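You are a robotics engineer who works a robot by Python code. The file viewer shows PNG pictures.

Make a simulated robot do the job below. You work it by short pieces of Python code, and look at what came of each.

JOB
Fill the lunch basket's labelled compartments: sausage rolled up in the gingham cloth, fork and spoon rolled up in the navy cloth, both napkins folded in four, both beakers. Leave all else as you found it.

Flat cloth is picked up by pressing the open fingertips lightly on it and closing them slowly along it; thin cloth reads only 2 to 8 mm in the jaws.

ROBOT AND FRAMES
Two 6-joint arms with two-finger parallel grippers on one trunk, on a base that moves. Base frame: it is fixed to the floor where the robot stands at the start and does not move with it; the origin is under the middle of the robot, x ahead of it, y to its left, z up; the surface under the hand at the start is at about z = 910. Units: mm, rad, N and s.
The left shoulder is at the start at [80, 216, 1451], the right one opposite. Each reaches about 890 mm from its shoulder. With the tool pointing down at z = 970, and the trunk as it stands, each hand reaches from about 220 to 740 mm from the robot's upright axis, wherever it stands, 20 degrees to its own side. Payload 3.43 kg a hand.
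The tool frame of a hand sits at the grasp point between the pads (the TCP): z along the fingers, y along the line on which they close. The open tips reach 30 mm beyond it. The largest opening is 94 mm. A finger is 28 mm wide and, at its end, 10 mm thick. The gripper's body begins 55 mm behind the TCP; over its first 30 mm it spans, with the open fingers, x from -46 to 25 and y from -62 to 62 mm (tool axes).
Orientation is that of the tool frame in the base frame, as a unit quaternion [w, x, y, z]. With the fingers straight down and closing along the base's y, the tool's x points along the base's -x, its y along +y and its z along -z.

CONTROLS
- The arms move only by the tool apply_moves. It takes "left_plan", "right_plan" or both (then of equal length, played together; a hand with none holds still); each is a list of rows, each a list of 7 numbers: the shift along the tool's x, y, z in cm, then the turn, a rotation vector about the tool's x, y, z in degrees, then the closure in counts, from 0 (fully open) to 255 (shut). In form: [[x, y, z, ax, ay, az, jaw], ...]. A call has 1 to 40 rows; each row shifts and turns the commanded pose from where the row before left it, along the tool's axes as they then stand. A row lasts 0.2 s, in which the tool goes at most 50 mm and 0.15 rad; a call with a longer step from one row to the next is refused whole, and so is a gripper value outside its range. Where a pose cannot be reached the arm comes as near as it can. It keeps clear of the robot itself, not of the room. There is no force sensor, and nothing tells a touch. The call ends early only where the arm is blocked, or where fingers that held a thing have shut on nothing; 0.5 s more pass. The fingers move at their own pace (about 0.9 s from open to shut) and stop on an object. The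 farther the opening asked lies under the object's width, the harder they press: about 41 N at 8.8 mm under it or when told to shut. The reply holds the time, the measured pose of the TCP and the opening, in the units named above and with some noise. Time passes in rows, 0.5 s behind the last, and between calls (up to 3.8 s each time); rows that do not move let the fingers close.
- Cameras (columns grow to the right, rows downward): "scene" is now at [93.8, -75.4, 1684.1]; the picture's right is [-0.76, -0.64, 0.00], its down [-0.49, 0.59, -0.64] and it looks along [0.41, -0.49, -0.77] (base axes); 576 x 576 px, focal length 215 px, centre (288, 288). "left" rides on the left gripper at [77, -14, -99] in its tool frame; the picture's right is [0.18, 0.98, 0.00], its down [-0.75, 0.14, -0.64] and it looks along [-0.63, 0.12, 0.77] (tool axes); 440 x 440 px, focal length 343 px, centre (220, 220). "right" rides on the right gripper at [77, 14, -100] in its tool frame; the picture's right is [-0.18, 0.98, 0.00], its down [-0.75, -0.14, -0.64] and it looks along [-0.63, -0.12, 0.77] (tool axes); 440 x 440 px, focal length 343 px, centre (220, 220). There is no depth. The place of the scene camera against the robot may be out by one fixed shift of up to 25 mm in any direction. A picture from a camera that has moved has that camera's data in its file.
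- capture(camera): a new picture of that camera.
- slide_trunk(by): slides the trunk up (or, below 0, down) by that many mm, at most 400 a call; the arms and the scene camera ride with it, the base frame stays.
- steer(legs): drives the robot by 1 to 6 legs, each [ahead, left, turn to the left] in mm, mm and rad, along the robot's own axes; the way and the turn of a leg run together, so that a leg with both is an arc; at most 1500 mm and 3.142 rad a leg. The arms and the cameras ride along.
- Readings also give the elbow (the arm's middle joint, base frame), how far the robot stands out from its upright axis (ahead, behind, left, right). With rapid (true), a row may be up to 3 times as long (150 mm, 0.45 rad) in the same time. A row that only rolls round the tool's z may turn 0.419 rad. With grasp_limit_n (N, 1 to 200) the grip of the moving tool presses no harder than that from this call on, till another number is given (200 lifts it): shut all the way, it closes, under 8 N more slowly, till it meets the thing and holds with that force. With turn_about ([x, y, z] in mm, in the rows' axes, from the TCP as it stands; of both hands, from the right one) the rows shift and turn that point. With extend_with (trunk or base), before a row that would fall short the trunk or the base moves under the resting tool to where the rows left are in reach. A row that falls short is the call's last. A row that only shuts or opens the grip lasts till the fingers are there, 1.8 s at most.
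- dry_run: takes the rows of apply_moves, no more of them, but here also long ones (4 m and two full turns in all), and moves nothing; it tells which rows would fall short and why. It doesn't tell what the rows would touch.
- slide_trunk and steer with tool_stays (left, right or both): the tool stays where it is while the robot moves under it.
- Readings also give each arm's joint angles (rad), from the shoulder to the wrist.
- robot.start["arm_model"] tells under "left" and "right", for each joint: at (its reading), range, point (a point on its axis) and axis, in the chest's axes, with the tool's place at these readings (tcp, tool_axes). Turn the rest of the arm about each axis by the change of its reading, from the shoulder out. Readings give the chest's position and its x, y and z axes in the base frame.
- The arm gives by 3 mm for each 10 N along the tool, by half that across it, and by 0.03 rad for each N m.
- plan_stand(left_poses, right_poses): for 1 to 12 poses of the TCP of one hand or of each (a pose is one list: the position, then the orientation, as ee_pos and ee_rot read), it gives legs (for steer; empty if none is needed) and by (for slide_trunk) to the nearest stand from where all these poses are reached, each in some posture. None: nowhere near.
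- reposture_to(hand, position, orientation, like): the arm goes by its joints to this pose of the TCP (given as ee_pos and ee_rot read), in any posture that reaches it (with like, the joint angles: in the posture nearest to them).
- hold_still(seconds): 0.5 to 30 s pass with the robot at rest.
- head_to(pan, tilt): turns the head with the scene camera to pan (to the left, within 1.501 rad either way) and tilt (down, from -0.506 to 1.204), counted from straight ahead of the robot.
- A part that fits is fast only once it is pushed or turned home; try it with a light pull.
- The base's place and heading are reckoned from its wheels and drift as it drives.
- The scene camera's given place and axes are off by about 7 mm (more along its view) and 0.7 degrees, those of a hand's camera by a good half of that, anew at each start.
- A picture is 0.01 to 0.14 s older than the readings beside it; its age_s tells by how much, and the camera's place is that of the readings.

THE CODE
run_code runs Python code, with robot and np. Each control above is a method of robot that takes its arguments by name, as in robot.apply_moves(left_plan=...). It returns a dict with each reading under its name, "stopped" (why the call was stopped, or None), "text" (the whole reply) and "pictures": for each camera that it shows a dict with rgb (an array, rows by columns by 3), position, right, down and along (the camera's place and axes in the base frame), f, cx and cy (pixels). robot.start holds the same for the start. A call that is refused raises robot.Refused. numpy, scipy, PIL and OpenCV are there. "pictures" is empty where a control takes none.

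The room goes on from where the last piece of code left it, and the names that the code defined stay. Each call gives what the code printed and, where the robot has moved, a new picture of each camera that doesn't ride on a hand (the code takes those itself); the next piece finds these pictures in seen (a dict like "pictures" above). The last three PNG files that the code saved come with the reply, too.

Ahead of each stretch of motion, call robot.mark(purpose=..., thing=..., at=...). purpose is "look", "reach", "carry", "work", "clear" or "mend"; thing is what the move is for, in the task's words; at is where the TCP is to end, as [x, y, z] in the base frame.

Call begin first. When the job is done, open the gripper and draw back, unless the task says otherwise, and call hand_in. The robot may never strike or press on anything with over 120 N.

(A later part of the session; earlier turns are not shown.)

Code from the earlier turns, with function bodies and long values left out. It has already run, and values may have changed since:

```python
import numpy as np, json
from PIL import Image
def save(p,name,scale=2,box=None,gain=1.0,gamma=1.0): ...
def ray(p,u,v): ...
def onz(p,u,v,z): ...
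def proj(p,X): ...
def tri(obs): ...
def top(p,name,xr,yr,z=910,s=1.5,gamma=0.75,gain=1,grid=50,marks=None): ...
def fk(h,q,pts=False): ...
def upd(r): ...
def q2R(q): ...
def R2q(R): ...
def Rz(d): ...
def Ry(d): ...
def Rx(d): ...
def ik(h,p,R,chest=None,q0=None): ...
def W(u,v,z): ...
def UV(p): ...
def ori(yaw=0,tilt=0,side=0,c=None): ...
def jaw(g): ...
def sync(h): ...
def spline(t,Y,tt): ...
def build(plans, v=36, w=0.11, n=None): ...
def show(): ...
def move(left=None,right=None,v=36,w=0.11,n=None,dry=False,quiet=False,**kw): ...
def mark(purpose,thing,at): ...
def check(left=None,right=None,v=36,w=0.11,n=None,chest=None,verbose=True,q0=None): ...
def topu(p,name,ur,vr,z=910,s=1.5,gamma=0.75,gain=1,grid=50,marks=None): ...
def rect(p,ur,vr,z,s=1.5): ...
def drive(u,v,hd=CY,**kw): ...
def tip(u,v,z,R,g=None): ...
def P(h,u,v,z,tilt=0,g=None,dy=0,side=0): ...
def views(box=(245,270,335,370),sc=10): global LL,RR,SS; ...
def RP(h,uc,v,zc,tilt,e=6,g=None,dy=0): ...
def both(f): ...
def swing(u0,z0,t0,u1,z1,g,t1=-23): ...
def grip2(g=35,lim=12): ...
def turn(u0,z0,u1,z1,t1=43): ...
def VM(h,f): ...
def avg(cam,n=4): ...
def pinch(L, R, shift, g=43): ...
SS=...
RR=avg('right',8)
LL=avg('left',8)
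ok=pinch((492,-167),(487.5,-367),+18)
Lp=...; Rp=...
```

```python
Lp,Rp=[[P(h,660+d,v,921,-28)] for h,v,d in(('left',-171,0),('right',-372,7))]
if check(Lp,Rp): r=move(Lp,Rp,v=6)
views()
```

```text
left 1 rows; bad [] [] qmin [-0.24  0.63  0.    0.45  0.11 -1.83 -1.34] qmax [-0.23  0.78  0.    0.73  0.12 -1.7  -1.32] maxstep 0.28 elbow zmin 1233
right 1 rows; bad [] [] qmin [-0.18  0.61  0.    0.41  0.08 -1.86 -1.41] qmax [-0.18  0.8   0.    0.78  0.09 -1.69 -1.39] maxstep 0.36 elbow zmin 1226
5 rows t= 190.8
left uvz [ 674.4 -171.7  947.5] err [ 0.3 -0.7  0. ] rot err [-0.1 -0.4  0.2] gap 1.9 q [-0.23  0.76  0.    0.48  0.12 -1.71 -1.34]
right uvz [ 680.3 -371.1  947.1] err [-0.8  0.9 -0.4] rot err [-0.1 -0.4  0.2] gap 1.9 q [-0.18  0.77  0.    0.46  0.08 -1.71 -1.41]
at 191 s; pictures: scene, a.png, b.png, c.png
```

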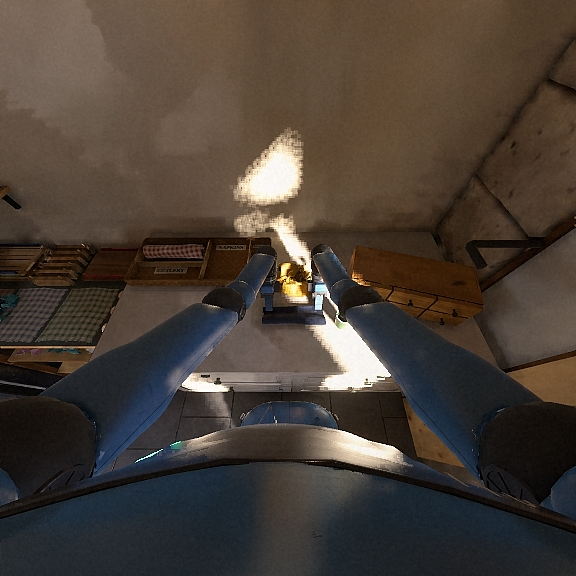

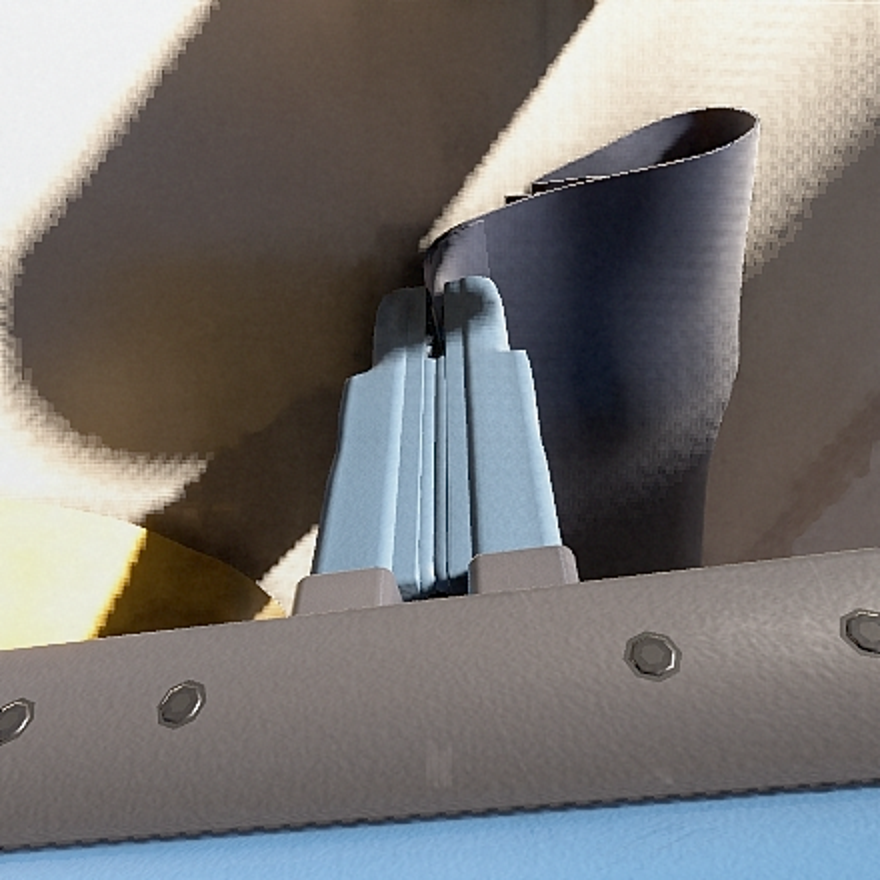

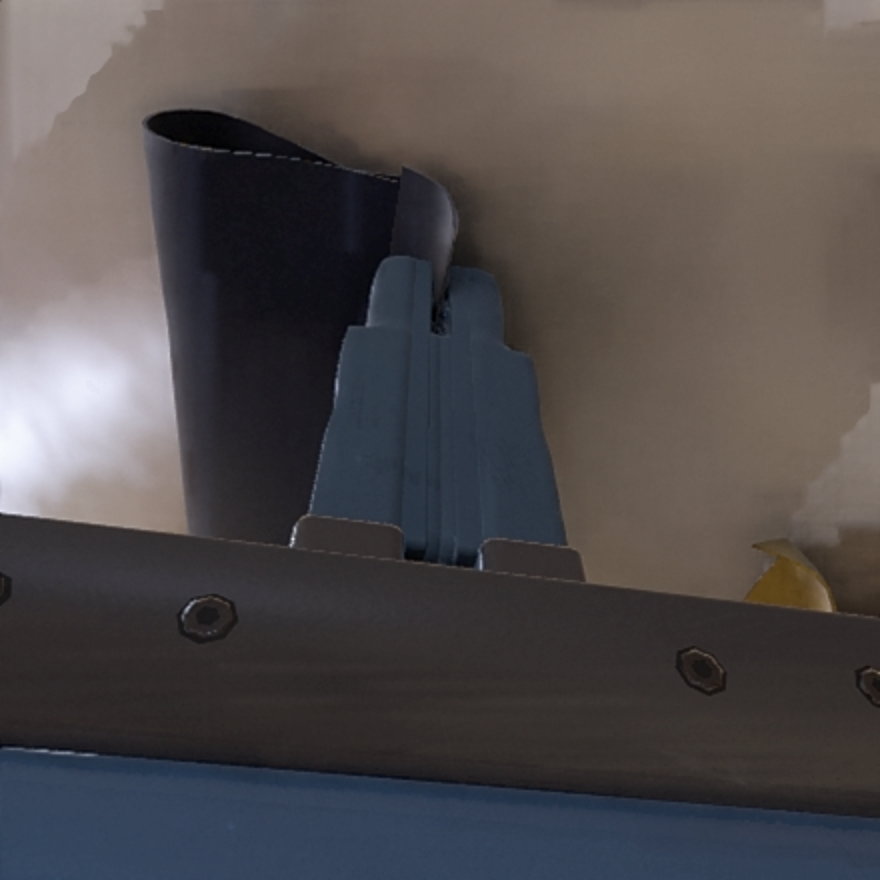

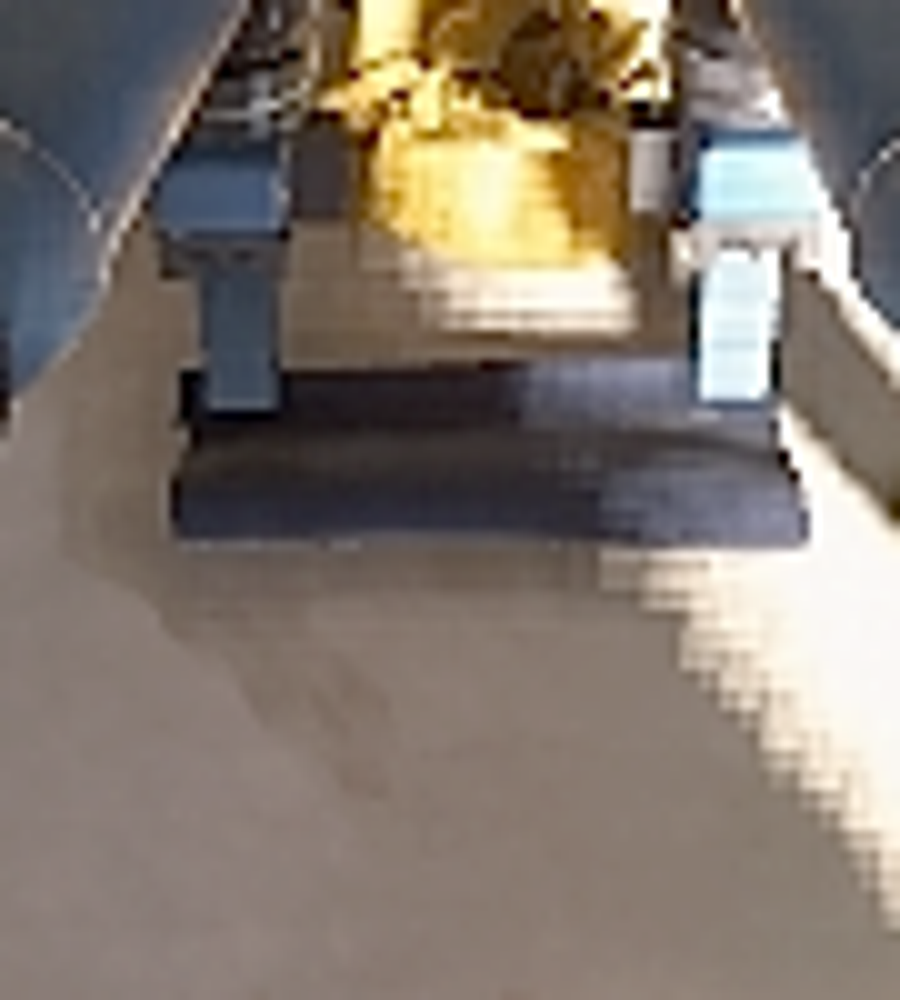

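```python
Lp,Rp=[[P(h,660+d,v,921,-28,18),P(h,668+d,v,940,-18,24),P(h,660+d,v,950,0,24)] for h,v,d in(('left',-171,0),('right',-372,7))]
if check(Lp,Rp): r=move(Lp,Rp,v=10,n=[3,0,0])
views()
topu(RR,'c.png',(560,740),(-420,-240),z=914,s=4.5,grid=20,gamma=.6);topu(LL,'d.png',(560,740),(-300,-120),z=914,s=4.5,grid=20,gamma=.5)
Image.open('a.png').save('e.png')
```

```text
left 6 rows; bad [] [] qmin [-0.29  0.3   0.    0.44 -0.   -1.83 -1.34] qmax [-0.23  0.78  0.    1.45  0.11 -1.7  -1.27] maxstep 0.27 elbow zmin 1167
right 6 rows; bad [] [] qmin [-0.22  0.3   0.    0.41  0.   -1.83 -1.41] qmax [-0.17  0.8   0.    1.45  0.08 -1.69 -1.36] maxstep 0.29 elbow zmin 1167
9 rows t= 193.3
left uvz [ 659.7 -171.   980.4] err [-0.3 -0.   0.4] rot err [-0.2  0.   0.1] gap 24.1 q [-0.29  0.3   0.    1.44  0.   -1.74 -1.27]
right uvz [ 665.7 -371.5  980.4] err [-1.3  0.5  0.4] rot err [-0.2  0.1  0.1] gap 24.1 q [-0.22  0.3   0.    1.45 -0.   -1.75 -1.36]
at 193 s; pictures: scene, c.png, d.png, e.png
```

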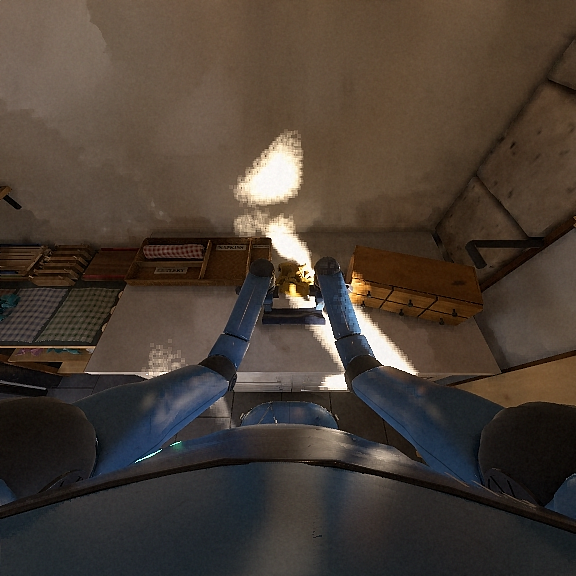

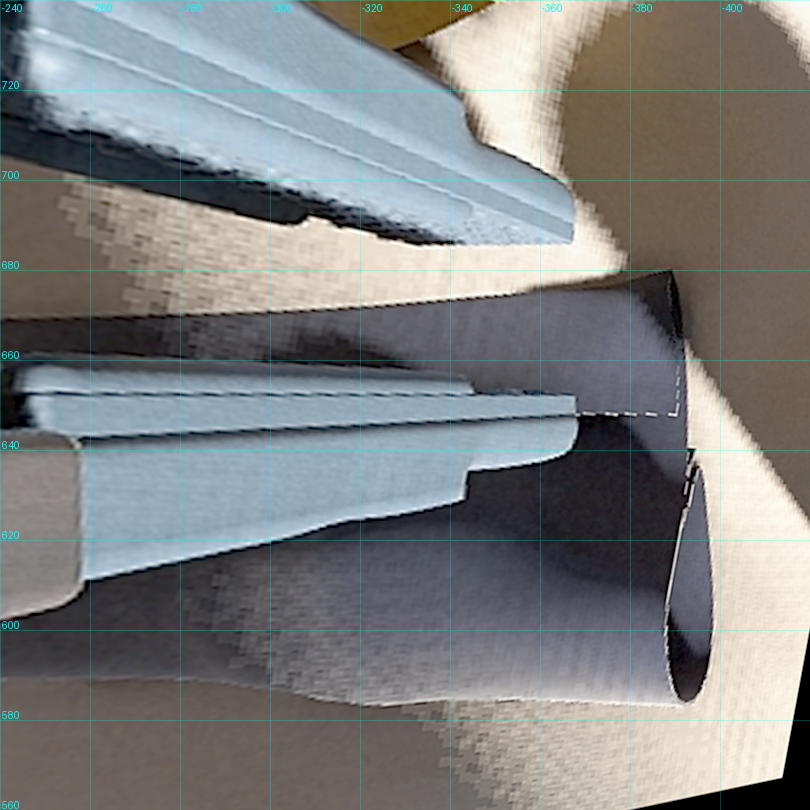

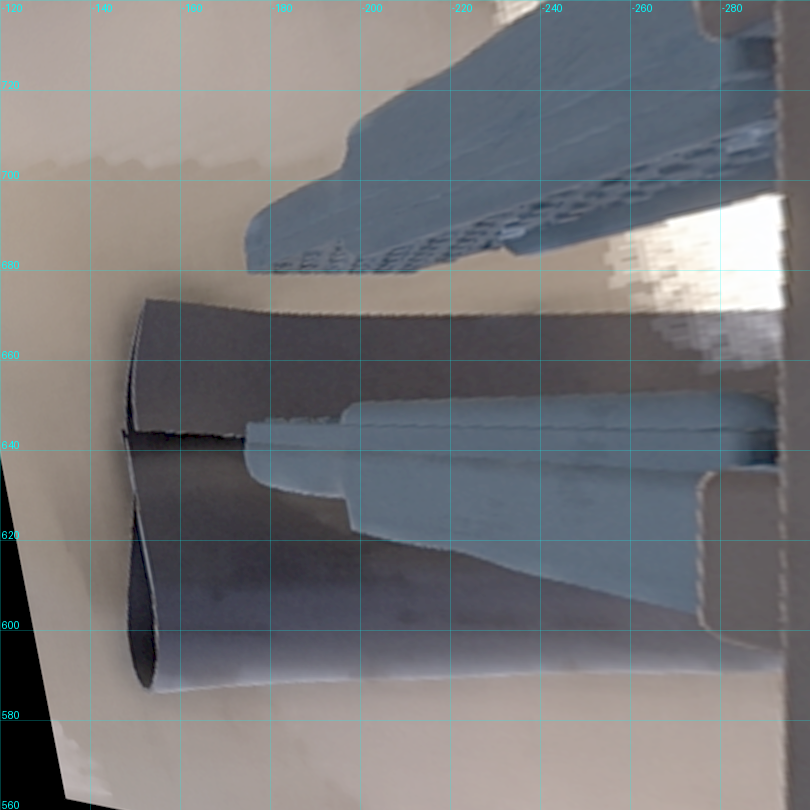

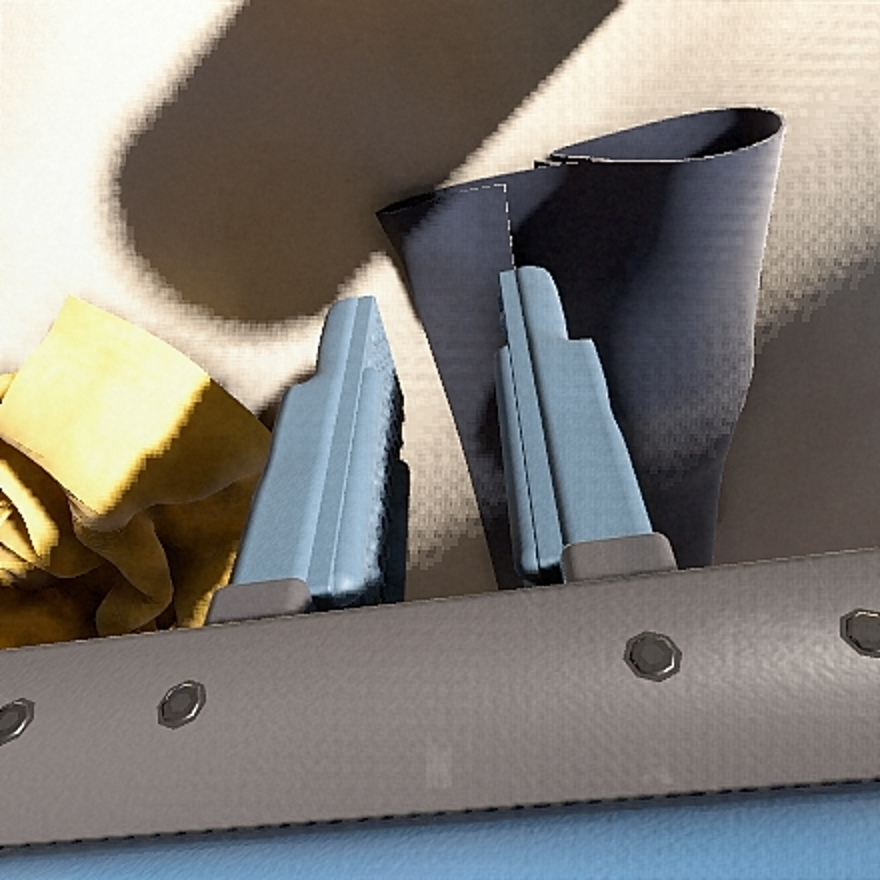

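```python
def S(h,up,v,z,t=10,g=20): return P(h,up+g/2*np.cos(np.radians(t)),v,z+g/2*np.sin(np.radians(t)),t,g)
Lp,Rp=[[S(h,u0,v,932),S(h,u0,v,916),S(h,u0+14,v,914.2),S(h,703,v,913.6)] for h,v,u0 in(('left',-200,639),('right',-340,641))]
if check(Lp,Rp): r=move(Lp,Rp,v=[16,8,7,12])
views()
```

```text
left 6 rows; bad [] [] qmin [-0.39  0.18  0.    1.22 -0.07 -1.74 -1.27] qmax [-0.29  0.36  0.    1.54  0.   -1.43 -1.17] maxstep 0.11 elbow zmin 1154
right 6 rows; bad [] [] qmin [-0.32  0.16  0.    1.27 -0.05 -1.74 -1.36] qmax [-0.22  0.34  0.    1.57  0.   -1.44 -1.26] maxstep 0.1 elbow zmin 1151
13 rows t= 196.5
left uvz [ 708.4 -200.1  944.9] err [ 0.8 -0.1  0. ] rot err [-0.   0.2  0.2] gap 20.7 q [-0.34  0.36  0.    1.23 -0.06 -1.43 -1.22]
right uvz [ 707.3 -340.2  944.5] err [-0.3 -0.2 -0.4] rot err [0.1 0.2 0. ] gap 21.1 q [-0.28  0.34  0.    1.27 -0.04 -1.44 -1.3 ]
at 197 s; pictures: scene, a.png, b.png, c.png
```

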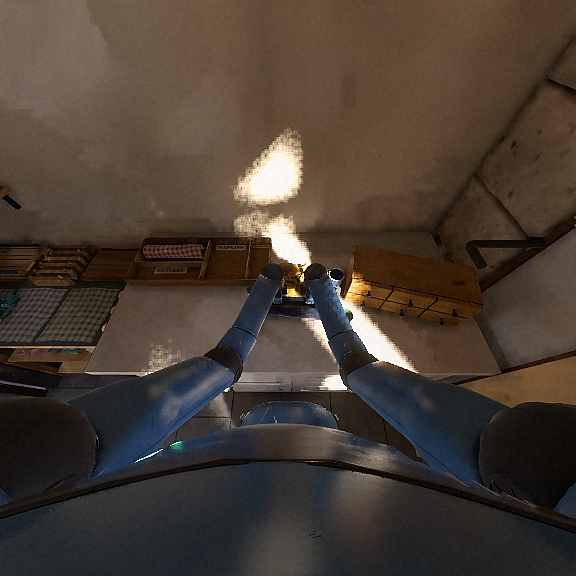

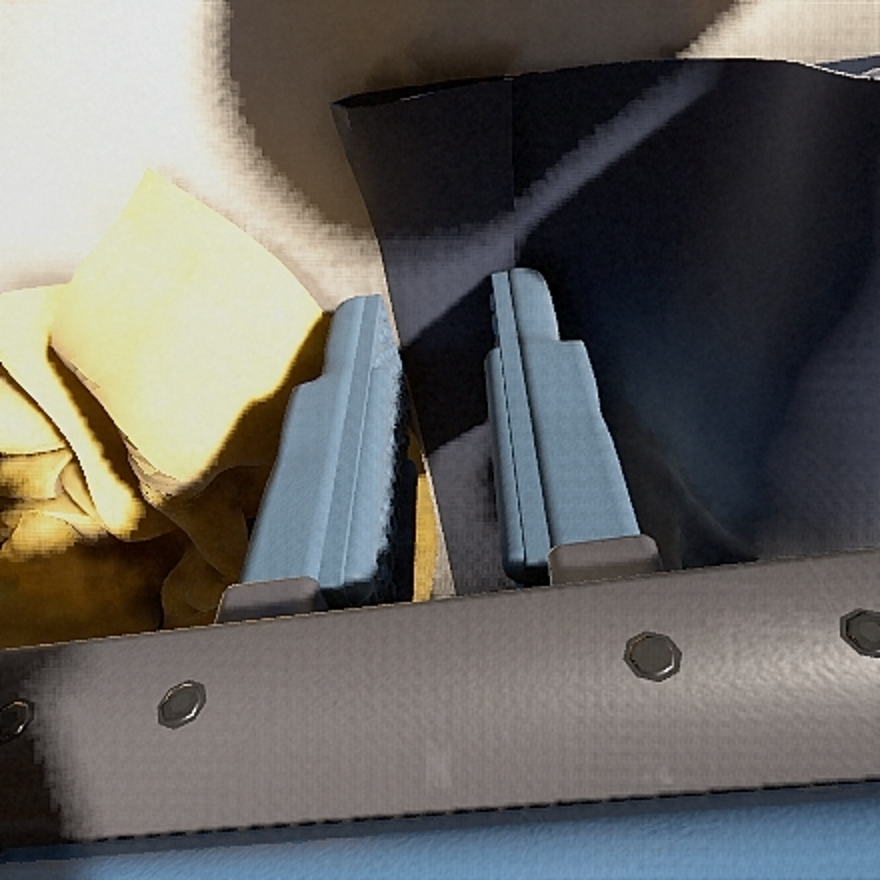

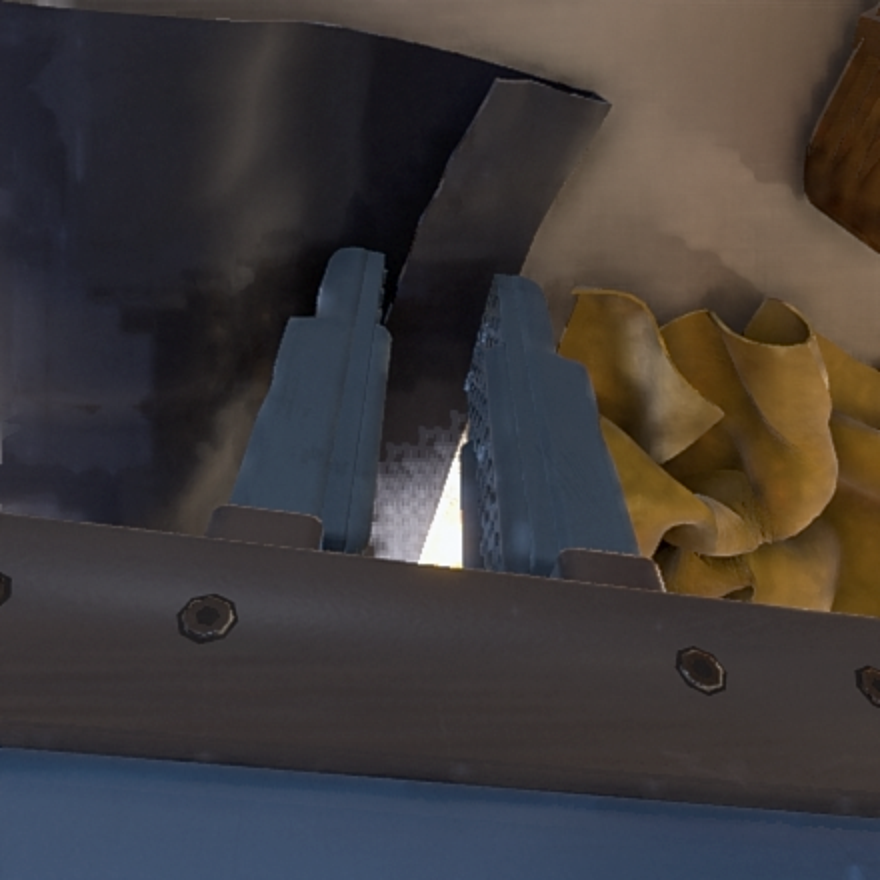

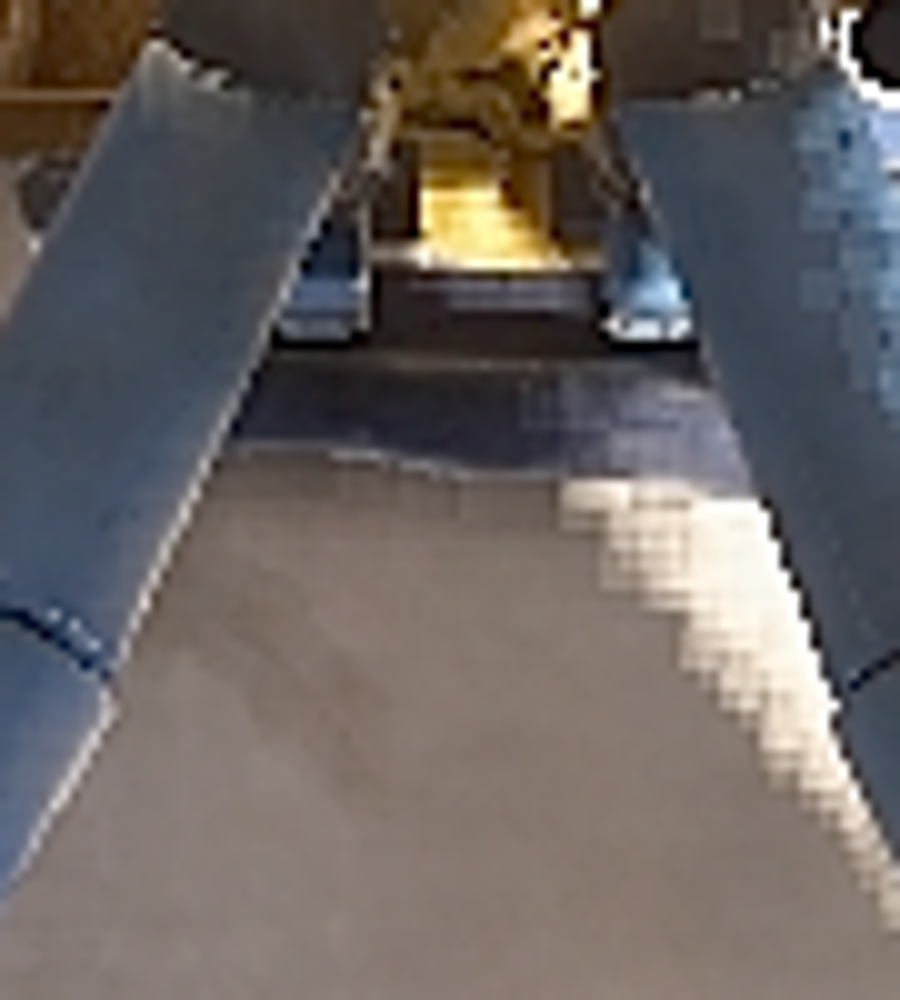

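```python
mark("mend","navy roll",W(660,-365,985))
Lp,Rp=[[P(h,710,v,932,8,24),P(h,662,v2,962,0,50)] for h,v,v2 in(('left',-200,-176),('right',-340,-366))]
if check(Lp,Rp): r=move(Lp,Rp,v=[12,20])
views()
topu(RR,'c.png',(580,760),(-420,-240),z=916,s=4.5,grid=20,gamma=.6);topu(LL,'d.png',(580,760),(-300,-120),z=916,s=4.5,grid=20,gamma=.5)
topu(SS,'e.png',(550,800),(-450,-100),z=916,s=3,gamma=.5)
```

```text
left 3 rows; bad [] [] qmin [-0.34  0.31  0.    1.23 -0.06 -1.77 -1.26] qmax [-0.3   0.37  0.    1.47 -0.   -1.43 -1.22] maxstep 0.14 elbow zmin 1169
right 3 rows; bad [] [] qmin [-0.28  0.29  0.    1.27 -0.05 -1.78 -1.35] qmax [-0.23  0.35  0.    1.5   0.   -1.44 -1.3 ] maxstep 0.14 elbow zmin 1166
5 rows t= 198.1
left uvz [ 662.8 -176.4  991. ] err [ 0.8 -0.4 -1. ] rot err [-0.1 -0.1  0.1] gap 50.0 q [-0.3   0.31  0.    1.46  0.   -1.77 -1.26]
right uvz [ 662.4 -366.1  991.4] err [ 0.4 -0.1 -0.6] rot err [ 0.   0.2 -0. ] gap 50.0 q [-0.23  0.29  0.    1.5   0.   -1.78 -1.35]
at 198 s; pictures: scene, c.png, d.png, e.png
```

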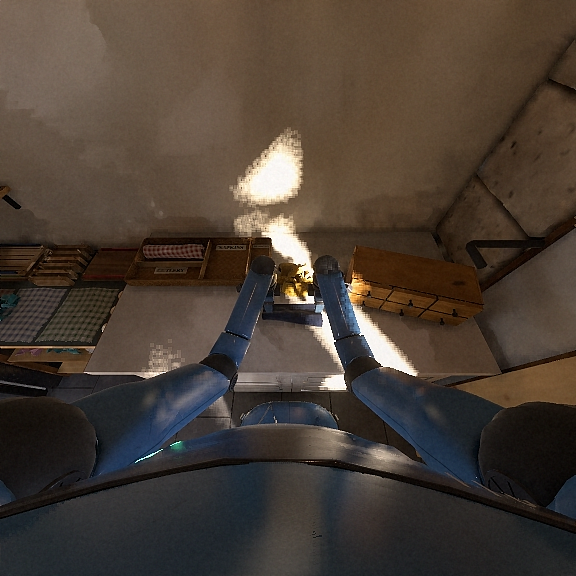

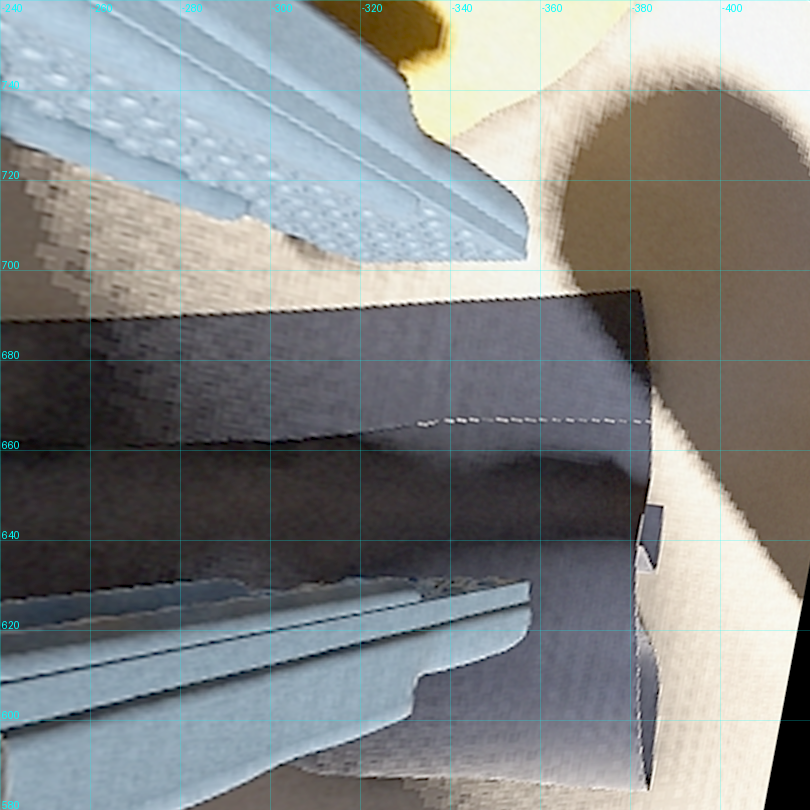

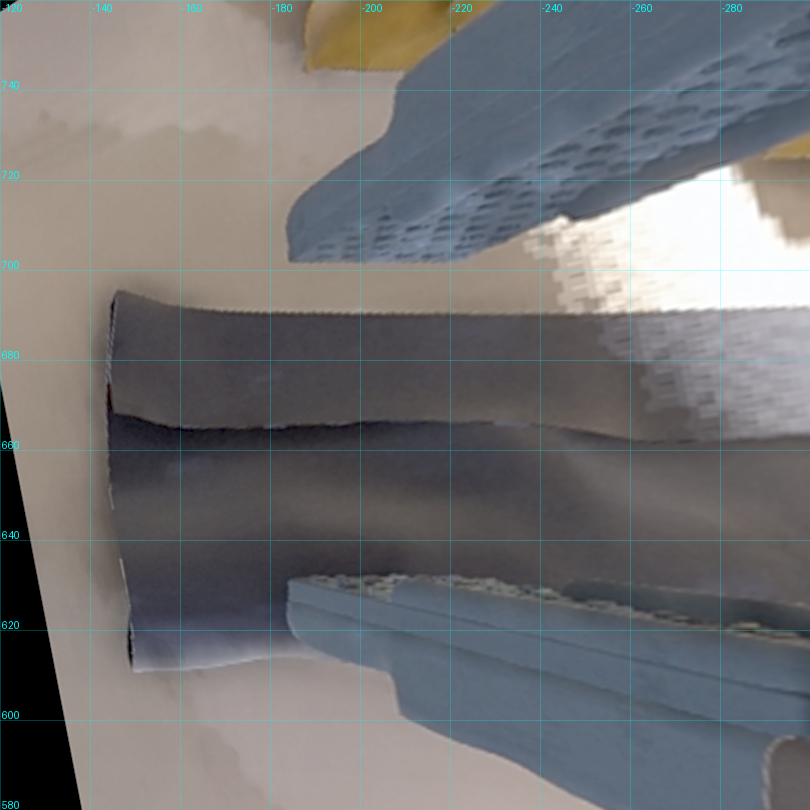

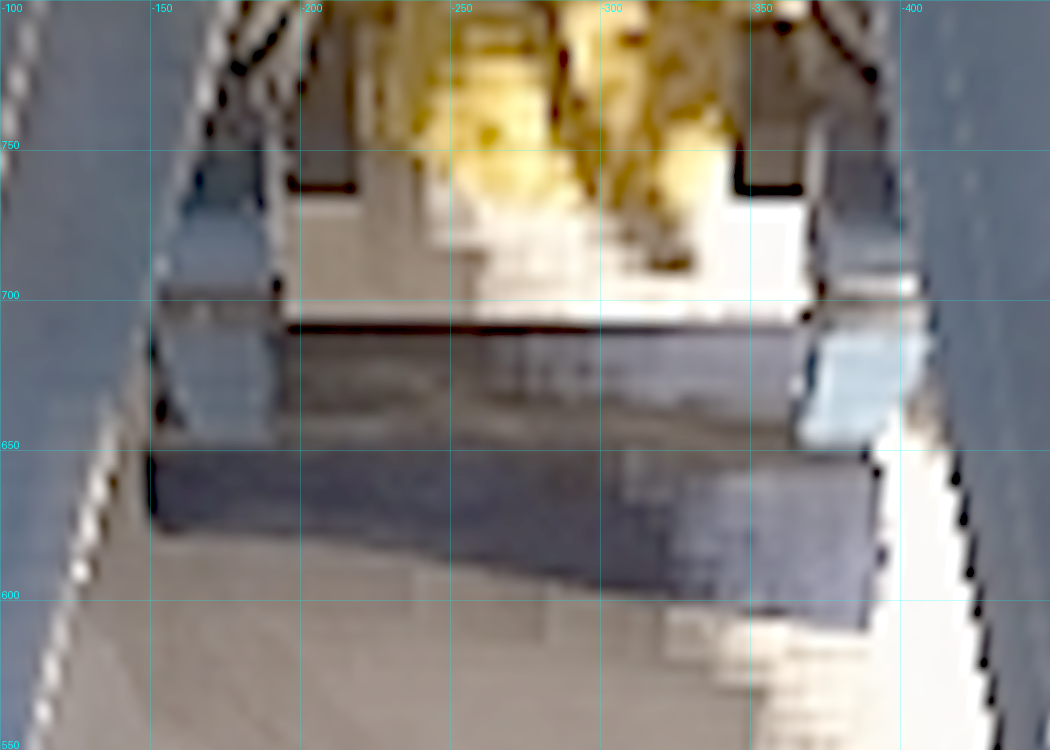

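```python
RR=avg('right',8);LL=avg('left',8)
save(RR,'a.png',6,box=(180,20,400,160),gamma=.6);save(LL,'b.png',6,box=(80,20,300,160),gamma=.5)
save(RR,'c.png',2.4,gamma=.6)
```

```text
at 198 s; pictures: a.png, b.png, c.png
```

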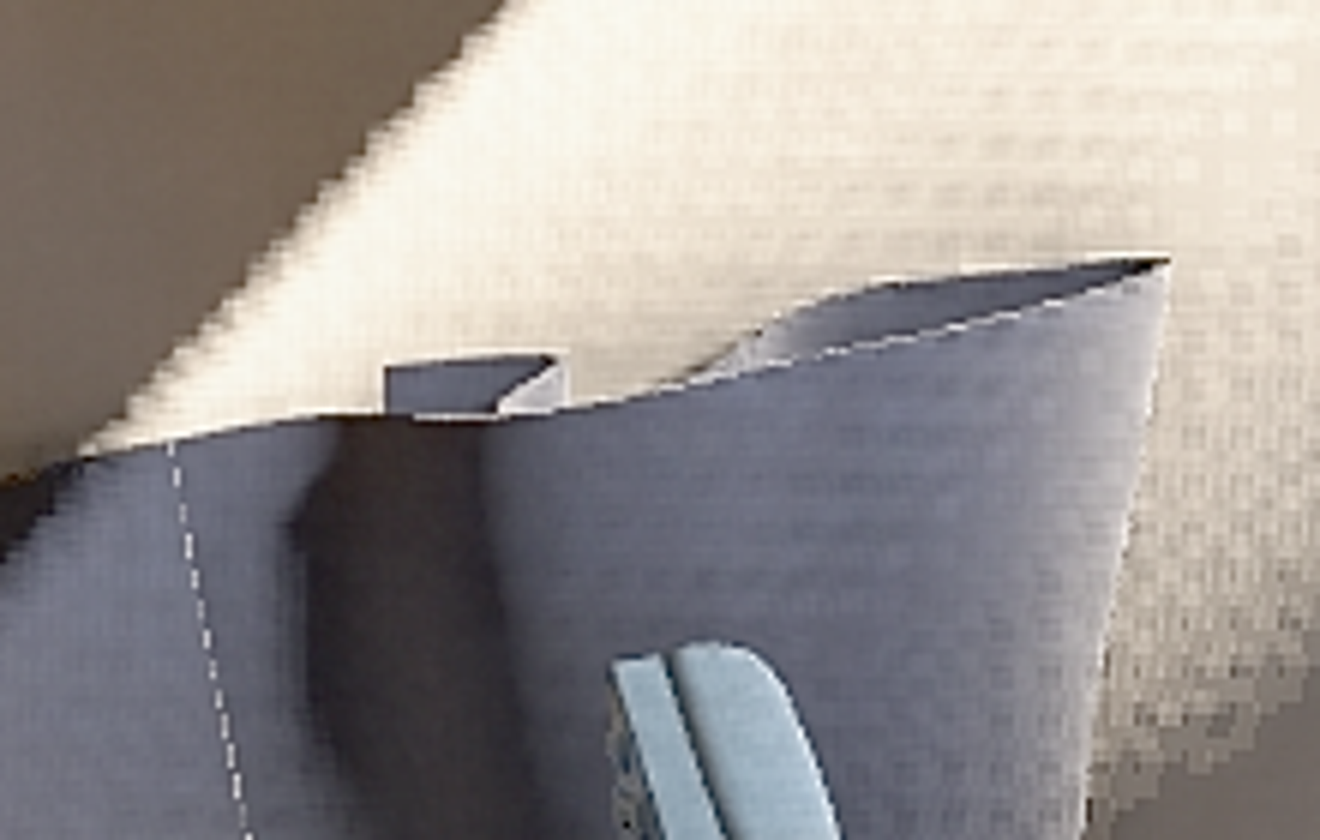

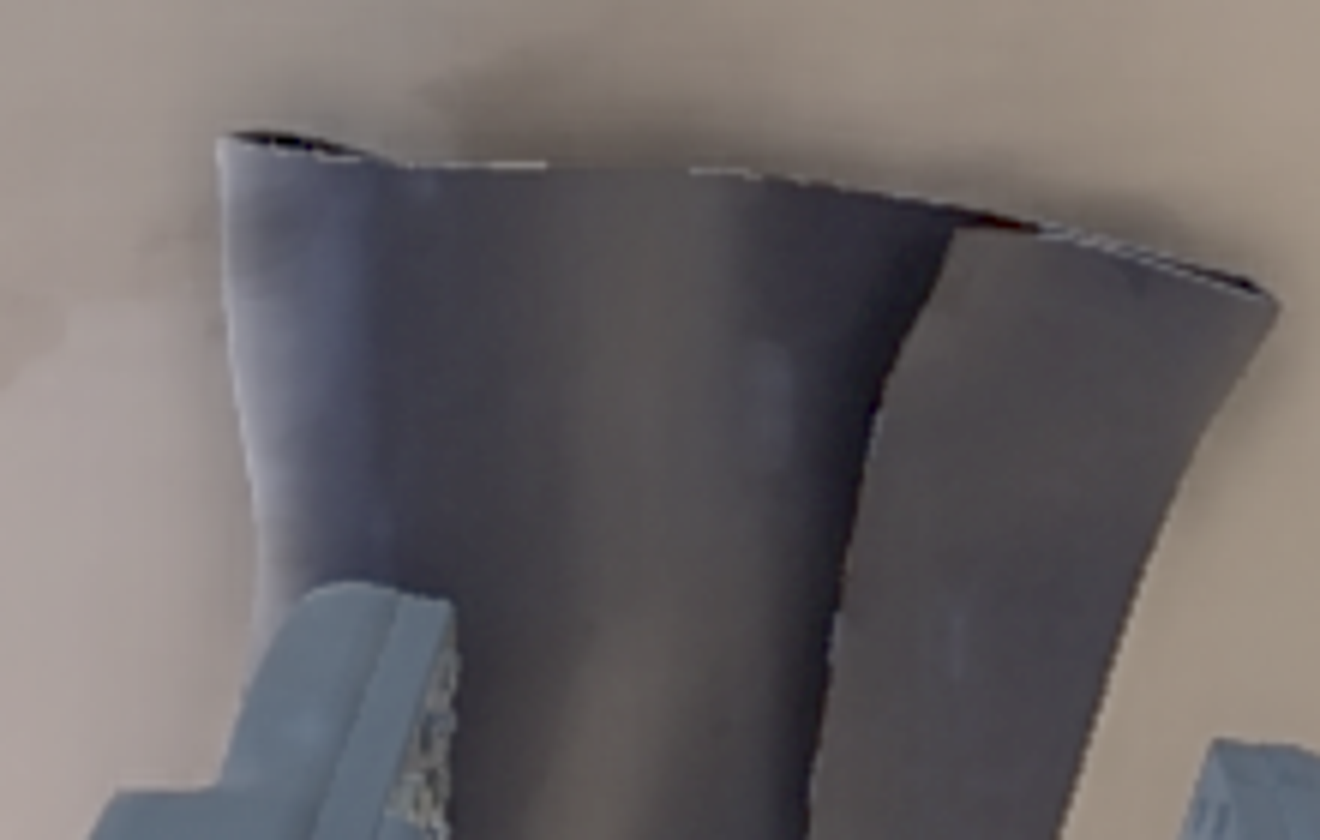

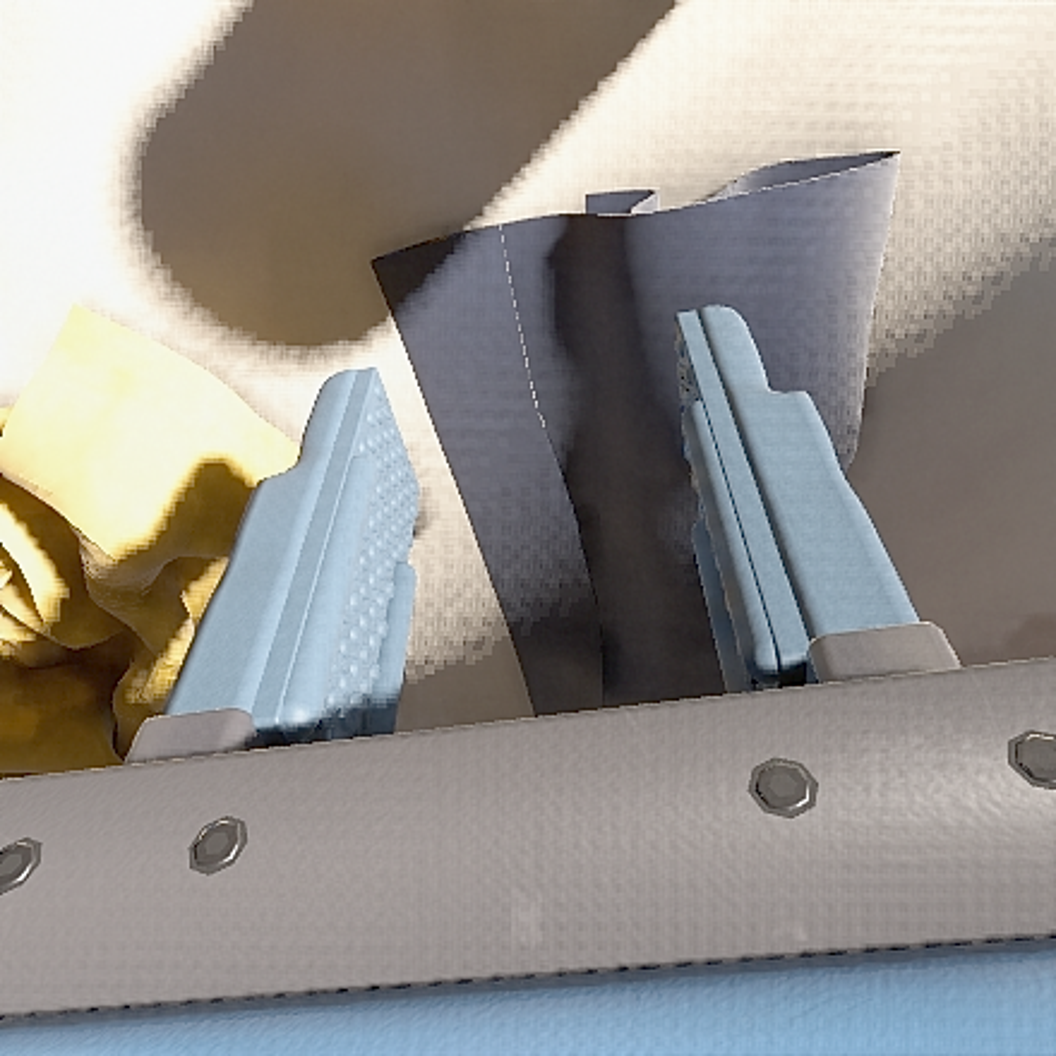

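```python
mark("work","roll fork and spoon up in the navy cloth",W(621,-340,941))
Lp=[P('left',632,-208,945,2,48),P('left',629,-212,922,2,48),P('left',629,-212,910.5,2,48)]
Rp=[P('right',624,-344,945,1,76),P('right',620,-340,922,1,76),P('right',620,-340,910.5,1,76)]
if check(Lp,Rp): r=move(Lp,Rp,v=[18,12,6])
views()
```

```text
left 4 rows; bad [] [] qmin [-0.41  0.23  0.    1.42 -0.01 -1.78 -1.26] qmax [-0.3   0.31  0.    1.52 -0.   -1.61 -1.16] maxstep 0.07 elbow zmin 1158
right 4 rows; bad [] [] qmin [-0.32  0.17  0.    1.49 -0.01 -1.78 -1.35] qmax [-0.23  0.29  0.    1.59  0.   -1.65 -1.26] maxstep 0.07 elbow zmin 1152
7 rows t= 199.9
left uvz [ 628.8 -212.9  941.7] err [ 0.9 -0.9  1.2] rot err [-0.1  0.1  0.2] gap 47.0 q [-0.41  0.23  0.    1.41 -0.01 -1.62 -1.16]
right uvz [ 619.  -339.2  940.8] err [-0.4  0.8  0.3] rot err [-0.2  0.1 -0. ] gap 76.2 q [-0.32  0.18  0.    1.49 -0.   -1.65 -1.26]
at 200 s; pictures: scene, a.png, b.png, c.png
```

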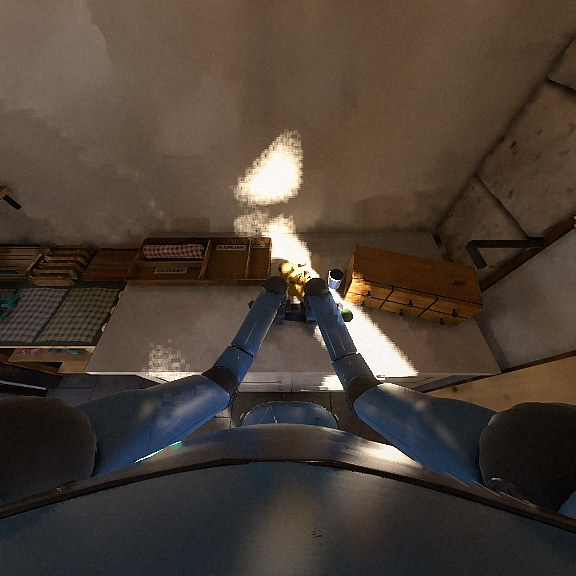

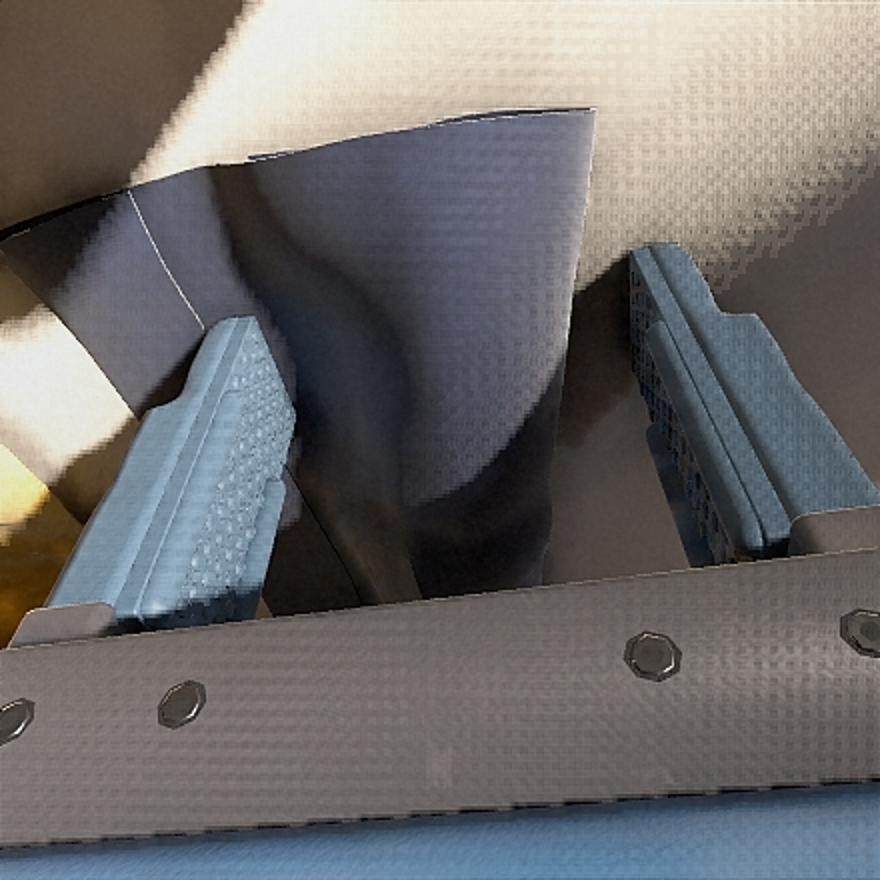

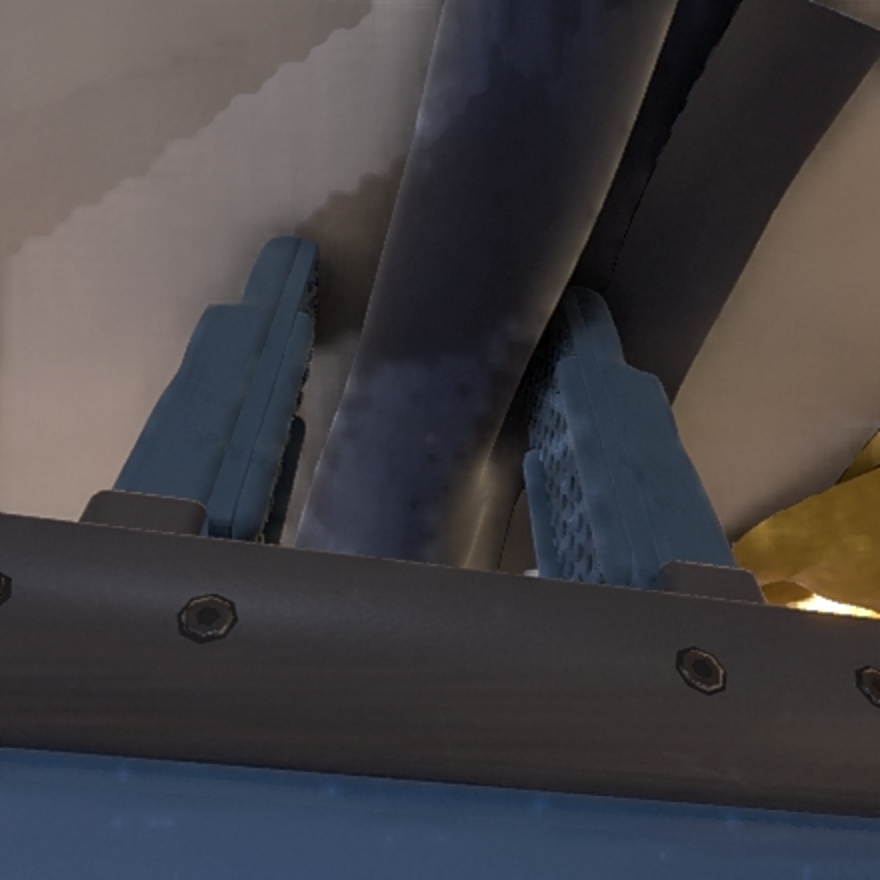

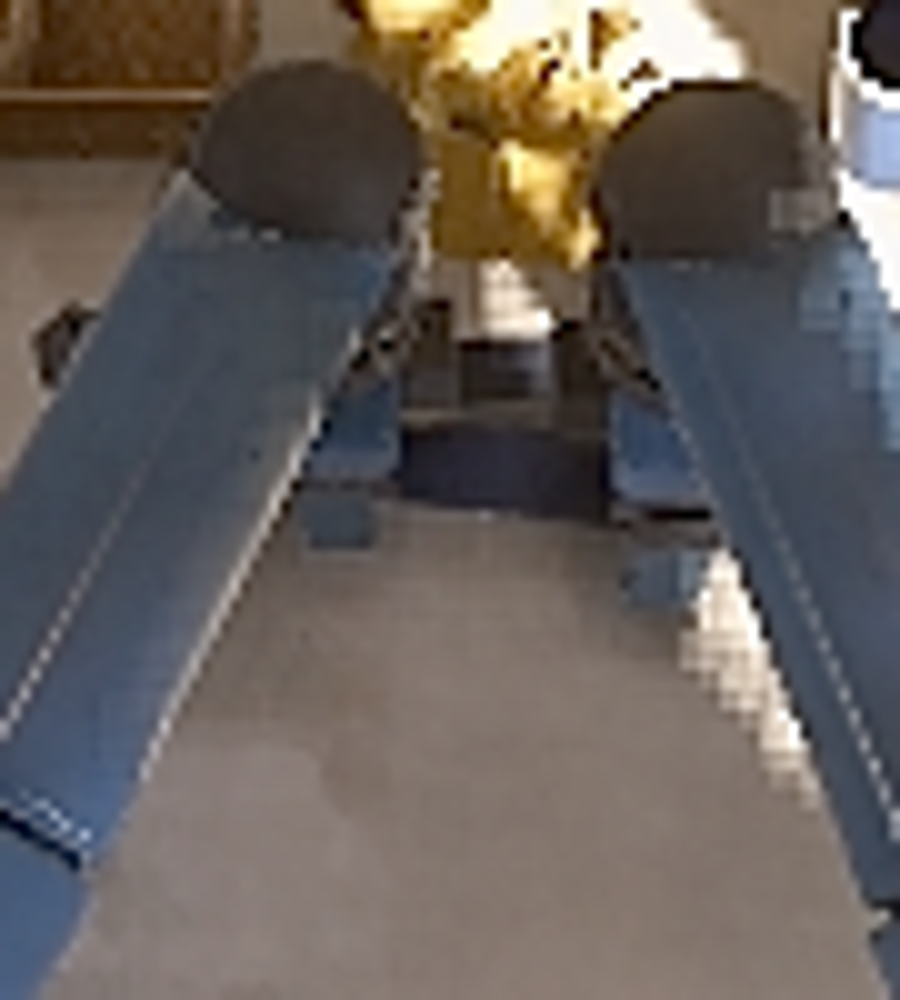

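```python
r=move([P('left',632,-212,911,2,30),P('left',632,-212,911,2,0)],[P('right',626,-340,911,1,40),P('right',626,-340,911,1,0)],n=[5,3],grasp_limit_n=25)
r=robot.hold_still(seconds=0.5);upd(r);show()
views()
```

```text
8 rows t= 203.6
left uvz [ 631.2 -212.7  943.1] err [ 0.3 -0.7  2.1] rot err [-0.5  0.2 -0. ] gap 25.5 q [-0.4   0.24  0.    1.41 -0.   -1.62 -1.16]
right uvz [ 626.7 -339.3  942.4] err [1.2 0.7 1.4] rot err [ 0.  -0.5 -0.8] gap 21.5 q [-0.31  0.19  0.    1.47 -0.01 -1.64 -1.25]
left uvz [ 631.  -212.9  943. ] err [ 0.  -0.9  2. ] rot err [-0.5  0.2 -0. ] gap 25.2 q [-0.4   0.24  0.    1.41 -0.   -1.62 -1.16]
right uvz [ 626.4 -339.5  942.4] err [1.  0.5 1.4] rot err [ 0.1 -0.7 -0.8] gap 21.5 q [-0.31  0.19  0.    1.48 -0.   -1.64 -1.25]
at 205 s; pictures: scene, a.png, b.png, c.png
```

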